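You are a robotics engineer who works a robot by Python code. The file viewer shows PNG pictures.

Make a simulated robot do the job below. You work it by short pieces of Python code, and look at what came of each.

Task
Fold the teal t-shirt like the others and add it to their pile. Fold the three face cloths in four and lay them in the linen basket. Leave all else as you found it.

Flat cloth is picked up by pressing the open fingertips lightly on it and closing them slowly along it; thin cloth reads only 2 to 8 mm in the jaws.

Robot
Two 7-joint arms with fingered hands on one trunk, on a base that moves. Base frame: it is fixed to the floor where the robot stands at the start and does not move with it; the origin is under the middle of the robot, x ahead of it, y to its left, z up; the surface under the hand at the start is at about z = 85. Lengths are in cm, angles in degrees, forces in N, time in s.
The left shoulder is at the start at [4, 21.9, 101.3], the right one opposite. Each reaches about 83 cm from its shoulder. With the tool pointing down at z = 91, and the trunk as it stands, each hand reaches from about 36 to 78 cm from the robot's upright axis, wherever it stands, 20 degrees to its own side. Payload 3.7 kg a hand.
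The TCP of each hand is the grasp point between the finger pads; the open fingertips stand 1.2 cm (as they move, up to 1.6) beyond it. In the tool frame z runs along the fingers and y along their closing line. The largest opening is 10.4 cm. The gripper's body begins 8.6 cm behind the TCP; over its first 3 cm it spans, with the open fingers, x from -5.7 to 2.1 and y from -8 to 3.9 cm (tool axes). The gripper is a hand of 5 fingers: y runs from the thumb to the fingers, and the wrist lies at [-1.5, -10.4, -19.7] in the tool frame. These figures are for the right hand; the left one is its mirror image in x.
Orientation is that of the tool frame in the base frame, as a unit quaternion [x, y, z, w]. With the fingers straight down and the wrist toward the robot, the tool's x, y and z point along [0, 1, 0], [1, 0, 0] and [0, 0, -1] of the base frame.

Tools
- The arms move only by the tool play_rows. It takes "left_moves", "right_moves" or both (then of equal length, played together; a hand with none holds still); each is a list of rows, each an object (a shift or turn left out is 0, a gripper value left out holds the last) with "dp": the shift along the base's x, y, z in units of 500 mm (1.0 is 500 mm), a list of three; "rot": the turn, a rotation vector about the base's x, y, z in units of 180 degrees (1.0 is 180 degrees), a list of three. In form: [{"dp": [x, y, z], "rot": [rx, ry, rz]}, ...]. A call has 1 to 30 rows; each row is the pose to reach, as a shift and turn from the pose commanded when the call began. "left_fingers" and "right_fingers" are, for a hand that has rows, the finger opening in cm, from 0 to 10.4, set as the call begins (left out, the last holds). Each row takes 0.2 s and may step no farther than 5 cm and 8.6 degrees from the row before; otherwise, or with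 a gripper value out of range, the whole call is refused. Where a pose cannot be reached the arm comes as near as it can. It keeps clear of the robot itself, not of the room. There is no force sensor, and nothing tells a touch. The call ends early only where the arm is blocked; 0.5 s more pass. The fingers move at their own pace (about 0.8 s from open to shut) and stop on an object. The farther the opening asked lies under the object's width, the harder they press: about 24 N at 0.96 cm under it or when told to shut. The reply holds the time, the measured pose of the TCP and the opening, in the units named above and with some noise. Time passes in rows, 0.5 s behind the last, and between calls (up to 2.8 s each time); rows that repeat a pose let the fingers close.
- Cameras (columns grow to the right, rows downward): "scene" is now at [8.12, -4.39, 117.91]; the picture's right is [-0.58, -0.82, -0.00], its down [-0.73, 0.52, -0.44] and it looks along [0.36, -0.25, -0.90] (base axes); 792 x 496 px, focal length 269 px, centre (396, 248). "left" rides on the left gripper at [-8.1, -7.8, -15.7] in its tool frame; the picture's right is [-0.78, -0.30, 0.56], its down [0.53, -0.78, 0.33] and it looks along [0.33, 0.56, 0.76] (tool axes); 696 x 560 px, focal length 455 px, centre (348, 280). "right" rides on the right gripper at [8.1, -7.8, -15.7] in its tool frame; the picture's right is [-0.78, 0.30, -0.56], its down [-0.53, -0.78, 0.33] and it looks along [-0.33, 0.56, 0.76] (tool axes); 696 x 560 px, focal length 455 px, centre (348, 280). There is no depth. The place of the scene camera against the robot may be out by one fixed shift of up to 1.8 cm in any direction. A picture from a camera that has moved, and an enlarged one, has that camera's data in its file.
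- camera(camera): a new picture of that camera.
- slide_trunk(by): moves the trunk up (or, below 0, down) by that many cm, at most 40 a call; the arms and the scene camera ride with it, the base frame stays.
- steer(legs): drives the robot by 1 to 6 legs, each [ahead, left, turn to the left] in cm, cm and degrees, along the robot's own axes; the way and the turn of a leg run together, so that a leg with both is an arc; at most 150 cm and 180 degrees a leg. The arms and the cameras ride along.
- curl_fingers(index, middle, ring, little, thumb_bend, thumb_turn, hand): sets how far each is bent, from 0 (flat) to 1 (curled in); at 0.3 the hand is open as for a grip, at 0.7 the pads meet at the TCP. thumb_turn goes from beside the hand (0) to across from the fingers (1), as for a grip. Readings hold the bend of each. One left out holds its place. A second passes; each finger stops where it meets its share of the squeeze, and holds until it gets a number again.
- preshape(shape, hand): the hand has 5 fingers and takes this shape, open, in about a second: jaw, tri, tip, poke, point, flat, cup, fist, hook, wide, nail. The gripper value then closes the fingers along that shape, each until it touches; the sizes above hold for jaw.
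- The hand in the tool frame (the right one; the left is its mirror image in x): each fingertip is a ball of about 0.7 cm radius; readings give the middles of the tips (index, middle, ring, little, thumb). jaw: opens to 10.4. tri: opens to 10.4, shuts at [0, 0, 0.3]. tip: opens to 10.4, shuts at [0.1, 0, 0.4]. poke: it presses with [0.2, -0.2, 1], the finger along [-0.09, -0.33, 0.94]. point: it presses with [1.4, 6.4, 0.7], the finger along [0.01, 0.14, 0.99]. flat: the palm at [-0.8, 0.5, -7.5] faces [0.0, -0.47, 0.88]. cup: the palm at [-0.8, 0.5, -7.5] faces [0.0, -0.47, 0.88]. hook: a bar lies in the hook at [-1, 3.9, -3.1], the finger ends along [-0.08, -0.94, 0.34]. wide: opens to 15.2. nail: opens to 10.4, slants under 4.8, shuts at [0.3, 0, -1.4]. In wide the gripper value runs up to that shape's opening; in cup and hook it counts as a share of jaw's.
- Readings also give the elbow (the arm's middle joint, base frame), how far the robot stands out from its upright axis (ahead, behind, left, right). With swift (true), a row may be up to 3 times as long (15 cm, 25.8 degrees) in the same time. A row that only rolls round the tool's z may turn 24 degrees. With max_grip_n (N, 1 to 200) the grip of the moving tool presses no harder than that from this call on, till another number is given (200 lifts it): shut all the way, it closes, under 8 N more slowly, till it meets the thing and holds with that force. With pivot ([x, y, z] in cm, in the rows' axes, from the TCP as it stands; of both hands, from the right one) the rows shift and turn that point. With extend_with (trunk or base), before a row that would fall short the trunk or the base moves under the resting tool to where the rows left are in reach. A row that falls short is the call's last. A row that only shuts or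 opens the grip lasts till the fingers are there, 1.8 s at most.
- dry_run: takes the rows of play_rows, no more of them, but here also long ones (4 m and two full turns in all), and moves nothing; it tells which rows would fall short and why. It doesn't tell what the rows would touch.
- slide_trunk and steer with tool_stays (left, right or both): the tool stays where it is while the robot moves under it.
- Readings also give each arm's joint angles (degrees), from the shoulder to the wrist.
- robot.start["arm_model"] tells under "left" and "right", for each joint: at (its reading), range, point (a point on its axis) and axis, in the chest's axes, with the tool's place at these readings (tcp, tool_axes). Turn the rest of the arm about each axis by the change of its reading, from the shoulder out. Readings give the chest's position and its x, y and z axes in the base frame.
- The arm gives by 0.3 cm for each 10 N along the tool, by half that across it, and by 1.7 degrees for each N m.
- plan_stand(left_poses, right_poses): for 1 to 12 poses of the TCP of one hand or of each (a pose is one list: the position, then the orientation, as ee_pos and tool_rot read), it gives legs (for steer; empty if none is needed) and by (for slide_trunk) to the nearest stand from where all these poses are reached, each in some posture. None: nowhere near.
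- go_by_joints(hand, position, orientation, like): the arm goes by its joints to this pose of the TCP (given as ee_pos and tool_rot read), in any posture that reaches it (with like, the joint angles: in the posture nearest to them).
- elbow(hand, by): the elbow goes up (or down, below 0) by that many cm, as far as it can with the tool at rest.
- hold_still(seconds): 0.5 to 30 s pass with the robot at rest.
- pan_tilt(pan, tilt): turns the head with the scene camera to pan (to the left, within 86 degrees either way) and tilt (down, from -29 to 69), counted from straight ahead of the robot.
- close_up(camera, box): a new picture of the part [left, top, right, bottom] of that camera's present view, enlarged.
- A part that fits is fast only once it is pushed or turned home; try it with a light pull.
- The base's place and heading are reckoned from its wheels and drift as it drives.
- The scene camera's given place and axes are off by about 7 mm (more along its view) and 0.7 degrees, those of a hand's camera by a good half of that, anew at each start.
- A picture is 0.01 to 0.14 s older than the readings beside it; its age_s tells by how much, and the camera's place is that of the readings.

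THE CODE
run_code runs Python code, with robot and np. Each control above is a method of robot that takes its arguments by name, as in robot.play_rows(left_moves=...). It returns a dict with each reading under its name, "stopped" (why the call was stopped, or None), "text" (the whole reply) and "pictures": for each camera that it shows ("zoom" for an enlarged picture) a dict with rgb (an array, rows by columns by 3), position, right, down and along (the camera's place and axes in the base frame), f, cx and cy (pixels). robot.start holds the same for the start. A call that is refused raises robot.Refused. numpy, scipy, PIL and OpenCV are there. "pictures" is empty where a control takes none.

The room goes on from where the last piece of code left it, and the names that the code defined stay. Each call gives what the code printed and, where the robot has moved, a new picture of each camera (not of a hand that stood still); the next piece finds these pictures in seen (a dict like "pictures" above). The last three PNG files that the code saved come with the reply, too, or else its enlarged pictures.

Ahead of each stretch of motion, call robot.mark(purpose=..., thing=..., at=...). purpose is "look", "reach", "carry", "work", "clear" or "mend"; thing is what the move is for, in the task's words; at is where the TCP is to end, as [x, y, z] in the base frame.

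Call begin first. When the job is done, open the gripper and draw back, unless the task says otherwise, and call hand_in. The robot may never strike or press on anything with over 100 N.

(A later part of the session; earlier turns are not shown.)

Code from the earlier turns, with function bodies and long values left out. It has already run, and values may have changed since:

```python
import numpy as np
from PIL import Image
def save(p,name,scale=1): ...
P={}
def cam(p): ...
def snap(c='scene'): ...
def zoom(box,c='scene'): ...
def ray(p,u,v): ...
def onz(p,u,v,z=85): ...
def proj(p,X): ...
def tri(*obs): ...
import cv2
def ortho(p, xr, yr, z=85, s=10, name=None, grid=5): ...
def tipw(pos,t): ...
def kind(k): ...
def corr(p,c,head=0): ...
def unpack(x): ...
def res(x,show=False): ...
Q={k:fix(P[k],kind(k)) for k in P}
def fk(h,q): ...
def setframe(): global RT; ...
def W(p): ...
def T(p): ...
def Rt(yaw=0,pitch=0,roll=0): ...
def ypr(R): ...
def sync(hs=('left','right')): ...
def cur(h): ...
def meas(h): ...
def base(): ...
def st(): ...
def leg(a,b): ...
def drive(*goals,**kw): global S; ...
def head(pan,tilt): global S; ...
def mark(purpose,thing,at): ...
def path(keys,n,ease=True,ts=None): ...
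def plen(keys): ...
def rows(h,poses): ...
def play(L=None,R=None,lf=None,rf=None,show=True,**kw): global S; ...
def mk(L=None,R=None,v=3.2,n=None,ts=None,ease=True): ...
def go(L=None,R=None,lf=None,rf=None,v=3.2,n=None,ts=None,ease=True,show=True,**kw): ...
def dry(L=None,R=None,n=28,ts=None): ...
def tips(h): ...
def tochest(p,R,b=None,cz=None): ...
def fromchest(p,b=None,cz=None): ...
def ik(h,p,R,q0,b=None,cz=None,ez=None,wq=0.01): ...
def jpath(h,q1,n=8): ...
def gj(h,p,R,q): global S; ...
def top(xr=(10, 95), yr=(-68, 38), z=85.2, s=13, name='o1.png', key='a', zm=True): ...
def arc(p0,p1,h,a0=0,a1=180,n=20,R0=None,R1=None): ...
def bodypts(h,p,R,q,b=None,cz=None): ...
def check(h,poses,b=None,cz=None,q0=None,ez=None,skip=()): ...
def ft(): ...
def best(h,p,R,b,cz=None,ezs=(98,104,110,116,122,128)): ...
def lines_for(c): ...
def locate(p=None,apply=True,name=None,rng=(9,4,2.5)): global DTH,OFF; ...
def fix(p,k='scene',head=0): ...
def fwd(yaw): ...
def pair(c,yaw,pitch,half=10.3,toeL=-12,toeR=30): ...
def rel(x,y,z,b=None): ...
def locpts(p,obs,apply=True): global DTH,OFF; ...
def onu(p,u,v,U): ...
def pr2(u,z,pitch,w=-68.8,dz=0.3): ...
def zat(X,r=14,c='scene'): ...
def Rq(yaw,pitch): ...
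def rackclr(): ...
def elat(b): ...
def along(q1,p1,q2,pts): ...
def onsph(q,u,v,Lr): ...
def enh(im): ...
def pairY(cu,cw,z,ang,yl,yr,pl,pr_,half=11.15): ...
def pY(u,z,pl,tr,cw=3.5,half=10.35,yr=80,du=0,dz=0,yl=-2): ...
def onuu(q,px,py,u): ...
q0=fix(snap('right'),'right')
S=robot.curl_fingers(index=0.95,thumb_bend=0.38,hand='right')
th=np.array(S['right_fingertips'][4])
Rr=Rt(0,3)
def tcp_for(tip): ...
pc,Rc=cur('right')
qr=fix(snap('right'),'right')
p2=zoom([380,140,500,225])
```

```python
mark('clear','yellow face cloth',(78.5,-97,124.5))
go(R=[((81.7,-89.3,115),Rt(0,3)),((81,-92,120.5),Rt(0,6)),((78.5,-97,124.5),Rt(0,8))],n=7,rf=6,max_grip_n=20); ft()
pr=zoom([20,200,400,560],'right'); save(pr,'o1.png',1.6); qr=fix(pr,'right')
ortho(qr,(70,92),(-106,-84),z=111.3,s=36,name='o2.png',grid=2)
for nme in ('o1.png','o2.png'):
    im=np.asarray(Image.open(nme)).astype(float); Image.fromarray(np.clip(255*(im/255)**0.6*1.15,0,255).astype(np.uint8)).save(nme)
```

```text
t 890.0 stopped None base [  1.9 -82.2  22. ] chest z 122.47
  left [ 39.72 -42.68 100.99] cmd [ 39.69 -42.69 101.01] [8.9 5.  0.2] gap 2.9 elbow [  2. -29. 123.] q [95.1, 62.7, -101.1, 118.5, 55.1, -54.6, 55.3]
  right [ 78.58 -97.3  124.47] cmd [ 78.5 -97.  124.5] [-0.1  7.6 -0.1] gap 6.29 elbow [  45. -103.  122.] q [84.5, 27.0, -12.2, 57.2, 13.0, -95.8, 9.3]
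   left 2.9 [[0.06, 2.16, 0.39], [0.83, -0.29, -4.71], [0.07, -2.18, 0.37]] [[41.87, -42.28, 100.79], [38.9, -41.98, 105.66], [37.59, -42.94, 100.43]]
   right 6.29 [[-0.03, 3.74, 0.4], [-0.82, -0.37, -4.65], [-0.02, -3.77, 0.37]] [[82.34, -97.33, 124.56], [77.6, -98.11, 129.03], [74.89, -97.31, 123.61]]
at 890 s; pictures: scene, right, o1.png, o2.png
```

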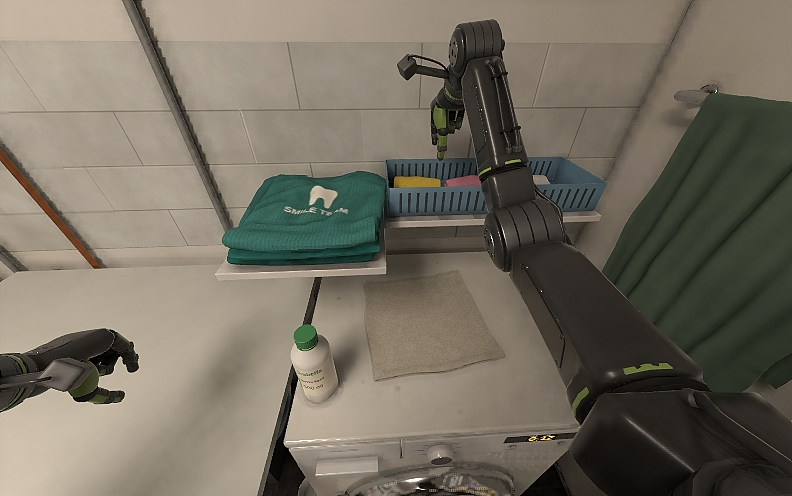

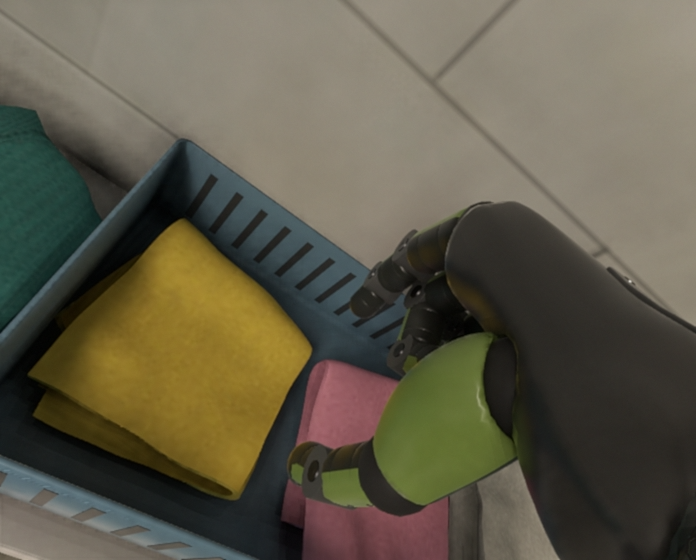

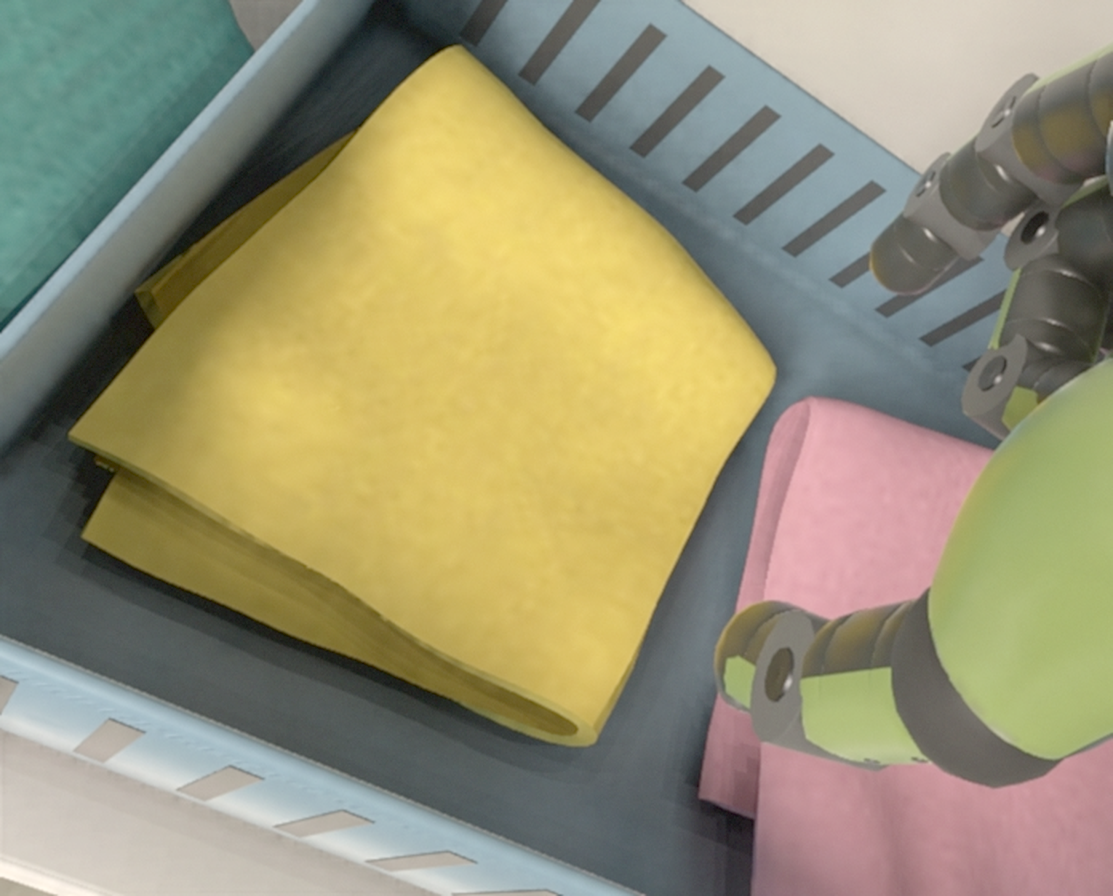

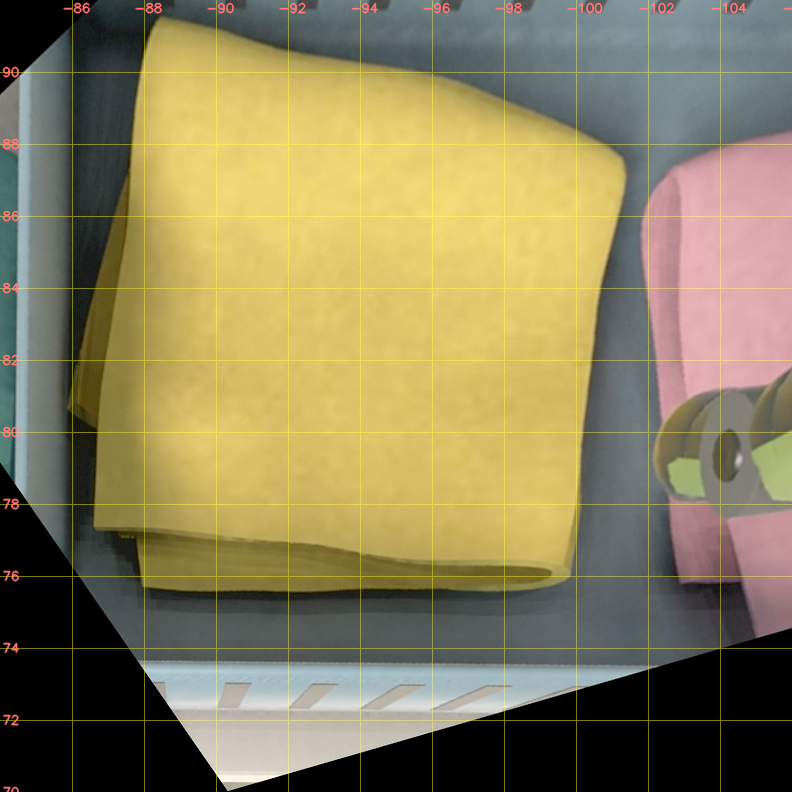

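```python
K=[((70,-99,123.5),Rt(3,17)),((58,-99.5,117),Rt(6,26))]
K=[(np.array(a,float),b_) for a,b_ in K]
check('right',K)
mark('clear','yellow face cloth',K[-1][0])
go(L=[cur('left'),cur('left')],R=K,lf=9,rf=9,n=9,ts=[0,9,22],max_grip_n=200); rackclr()
p1=zoom([200,150,400,290]); save(p1,'o1.png',1.6)
p2=zoom([370,140,620,240]); save(p2,'o2.png',1.6)
```

```text
right [ 70.  -99.  123.5] [ 3. 17.  0.] q [64, 33, -2, 96, 18, -107, 12] err 0.0 lim 8 el [43, -107, 113] (np.float64(11.1), 'fing', 'bfront')
right [ 58.  -99.5 117. ] [ 6. 26.  0.] q [36, 30, 15, 134, 20, -111, 14] err 0.0 lim 4 el [36, -109, 102] (np.float64(10.7), 'elbow', 'washer')
t 892.8 stopped None base [  1.9 -82.2  22. ] chest z 122.45
  left [ 39.84 -42.8  101.07] cmd [ 39.69 -42.69 101.01] [8.9 5.  0.2] gap 8.95 elbow [  2. -29. 123.] q [95.0, 62.6, -101.1, 118.3, 55.1, -54.6, 55.3]
  right [ 58.01 -99.59 116.89] cmd [ 58.  -99.5 117. ] [ 5.8 25.8  0. ] gap 9.24 elbow [  36. -114.  104.] q [34.5, 38.5, 11.6, 133.9, 26.4, -107.9, 22.7]
upper arm axis to rack corner 13.9 elbow [  35.7 -113.5  103.6]
at 893 s; pictures: scene, right, left, o1.png, o2.png
```

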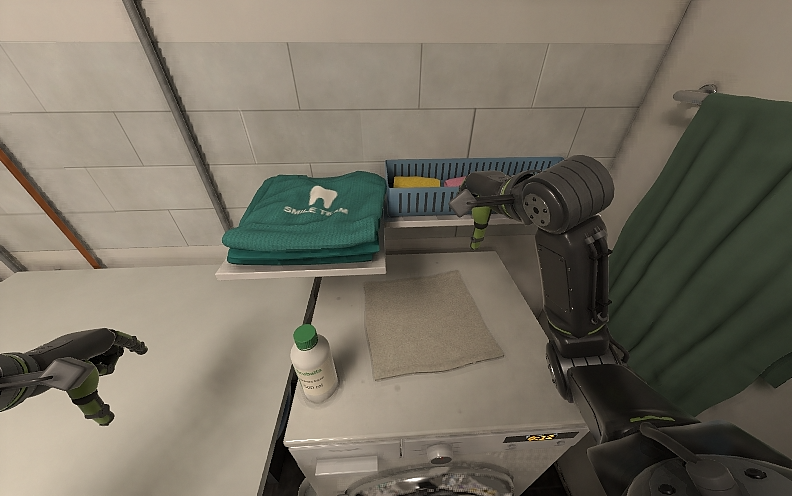

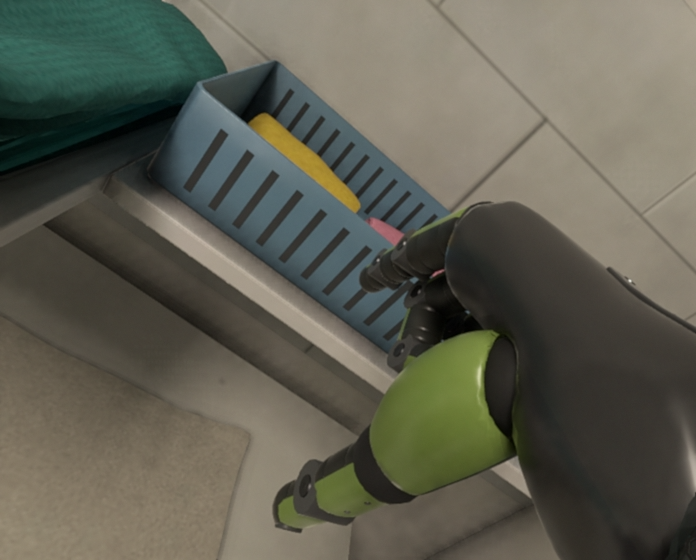

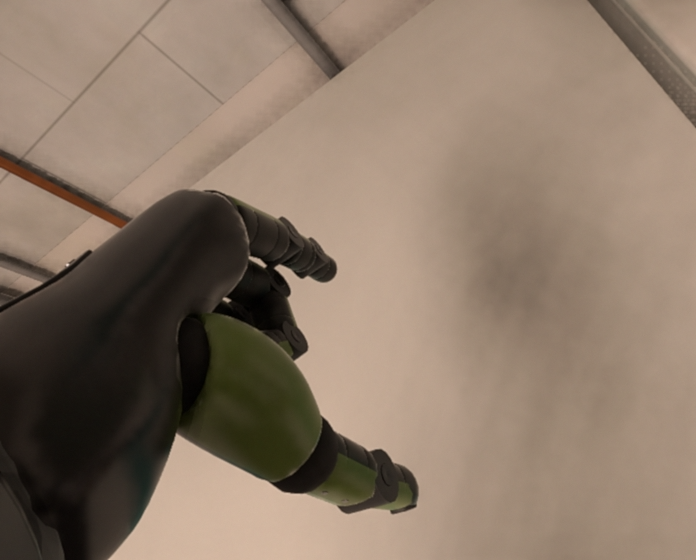

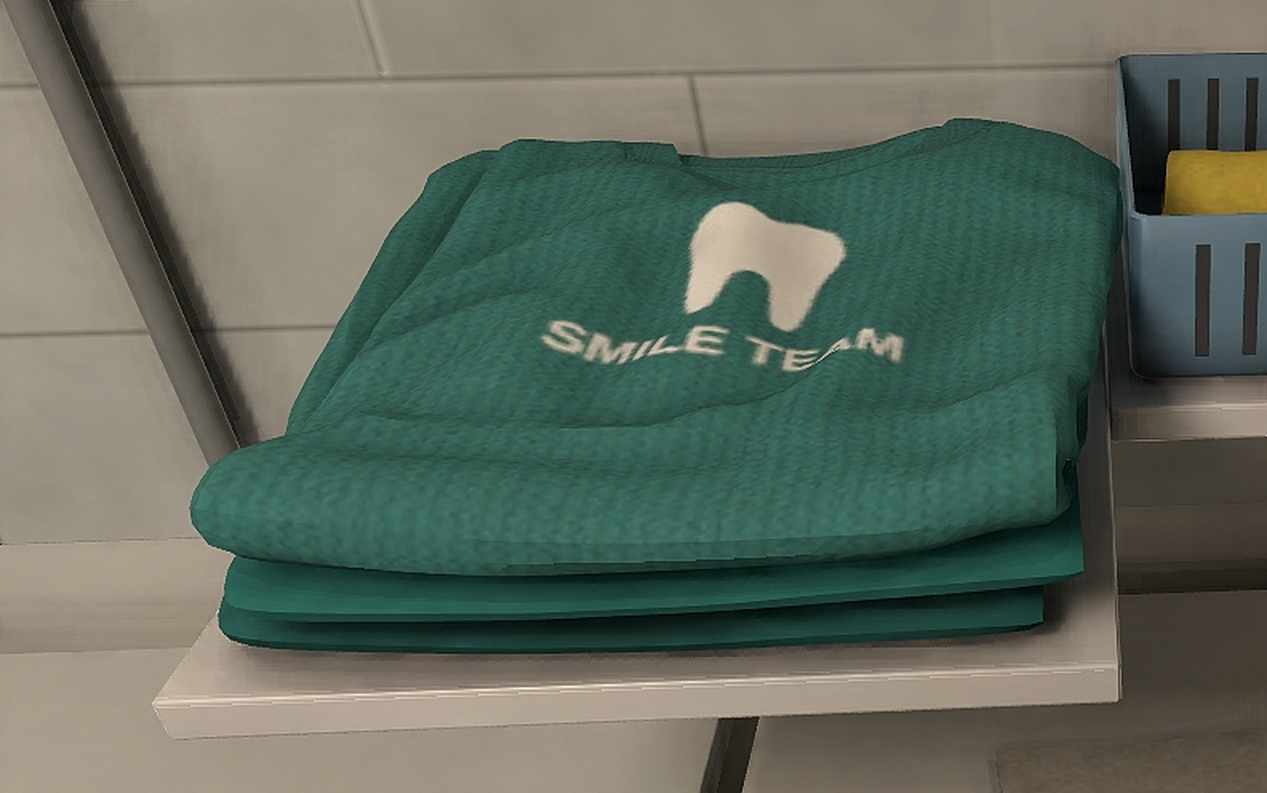

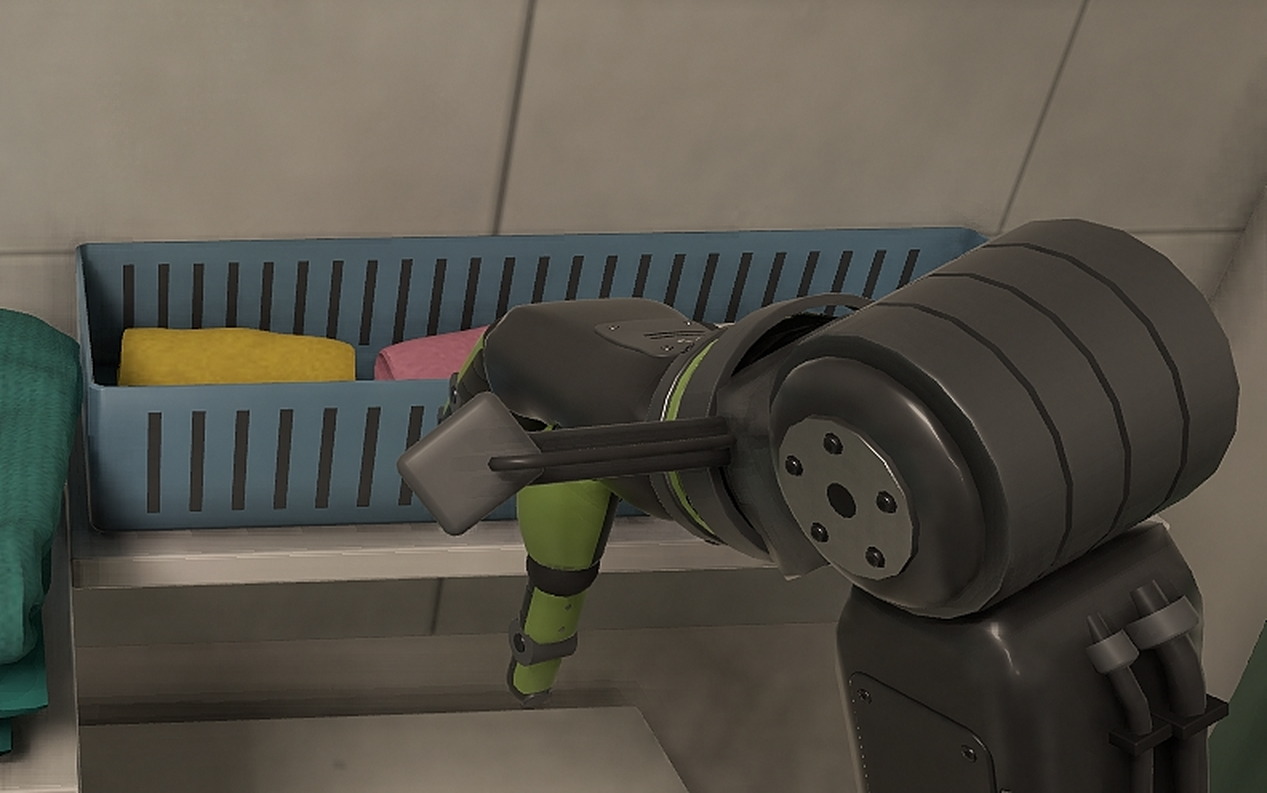

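```python
p1=zoom([280,400,600,496]); save(p1,'o1.png',1.6)
qn=fix(snap())
X=onz(qn,530,438,80) 
out=[]
for k,pp in P.items():
    try:
        if np.asarray(pp['rgb']).shape[1]!=792: continue
        qk=Q.get(k)
        if qk is None: continue
        u,v=proj(qk,[34.5,-100,80]);d=(np.array([34.5,-100,80])-qk['position'])@qk['along']
        if d>0 and 0<u<792 and 0<v<496: out.append((k,round(u),round(v),round(qk['f']/d,1)))
    except Exception as e: pass
print(out)
ims=[]
for k,u,v,s in sorted(out,key=lambda t:-t[3])[:4]:
    a=np.asarray(P[k]['rgb']).astype(np.uint8);a=np.pad(a,((200,200),(200,200),(0,0)));r=int(min(190,30*s))
    im=cv2.resize(a[v+200-r//2:v+200+r//2,u+200-r:u+200+r],(700,350),interpolation=cv2.INTER_CUBIC);cv2.putText(im,k,(5,25),0,0.9,(255,0,0),2);ims.append(im)
if ims: Image.fromarray(np.vstack(ims)).save('o2.png')
```

```text
[('s0', 578, 16, np.float64(3.9)), ('s2', 510, 313, np.float64(2.9)), ('s4', 537, 264, np.float64(2.7)), ('s5', 790, 278, np.float64(4.1)), ('s6', 287, 218, np.float64(2.6)), ('d', 543, 259, np.float64(4.4))]
at 893 s; pictures: o1.png, o2.png
```

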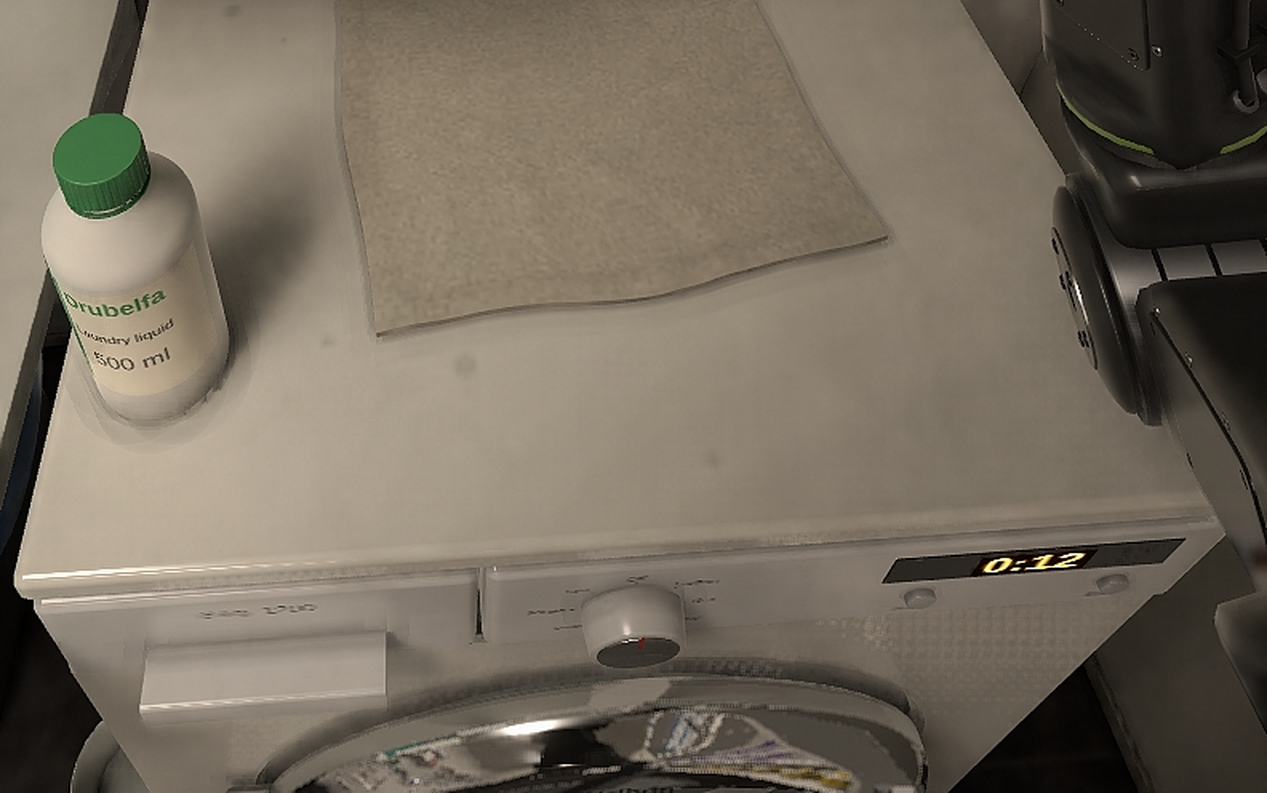

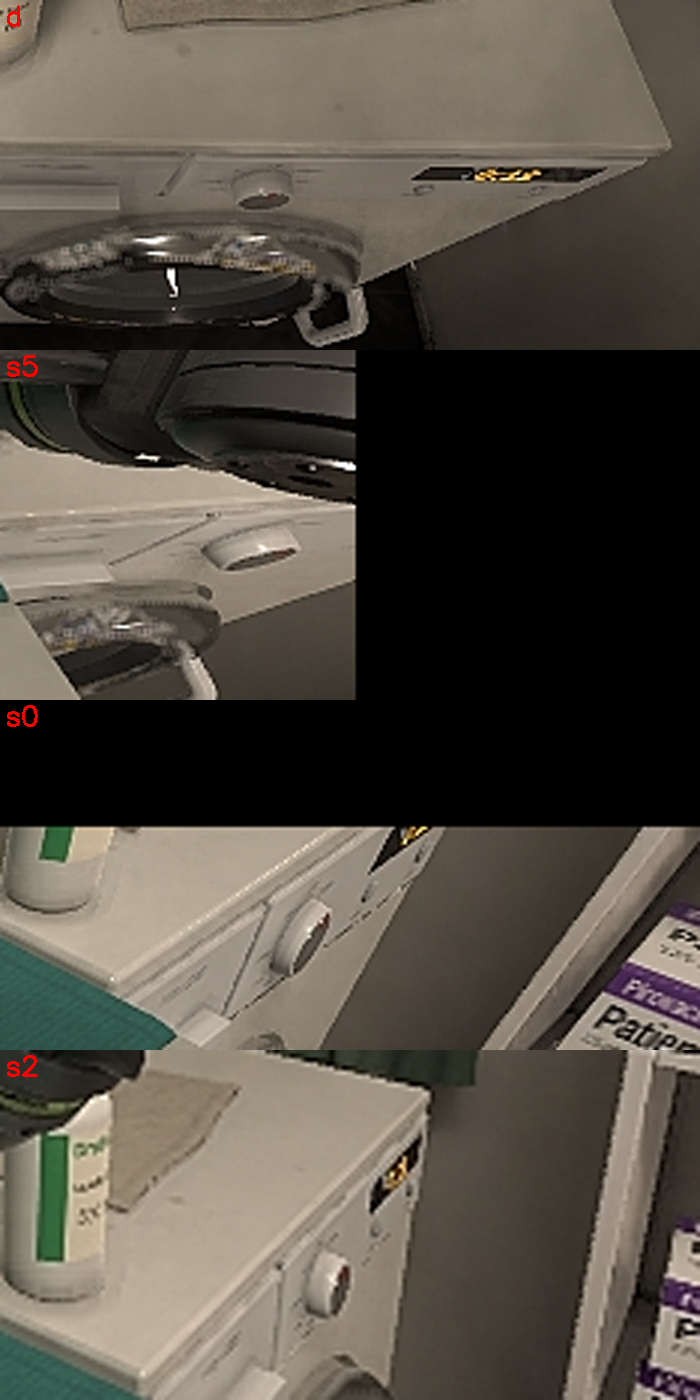

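Request:
hand_in()

```text
Handed in.
```

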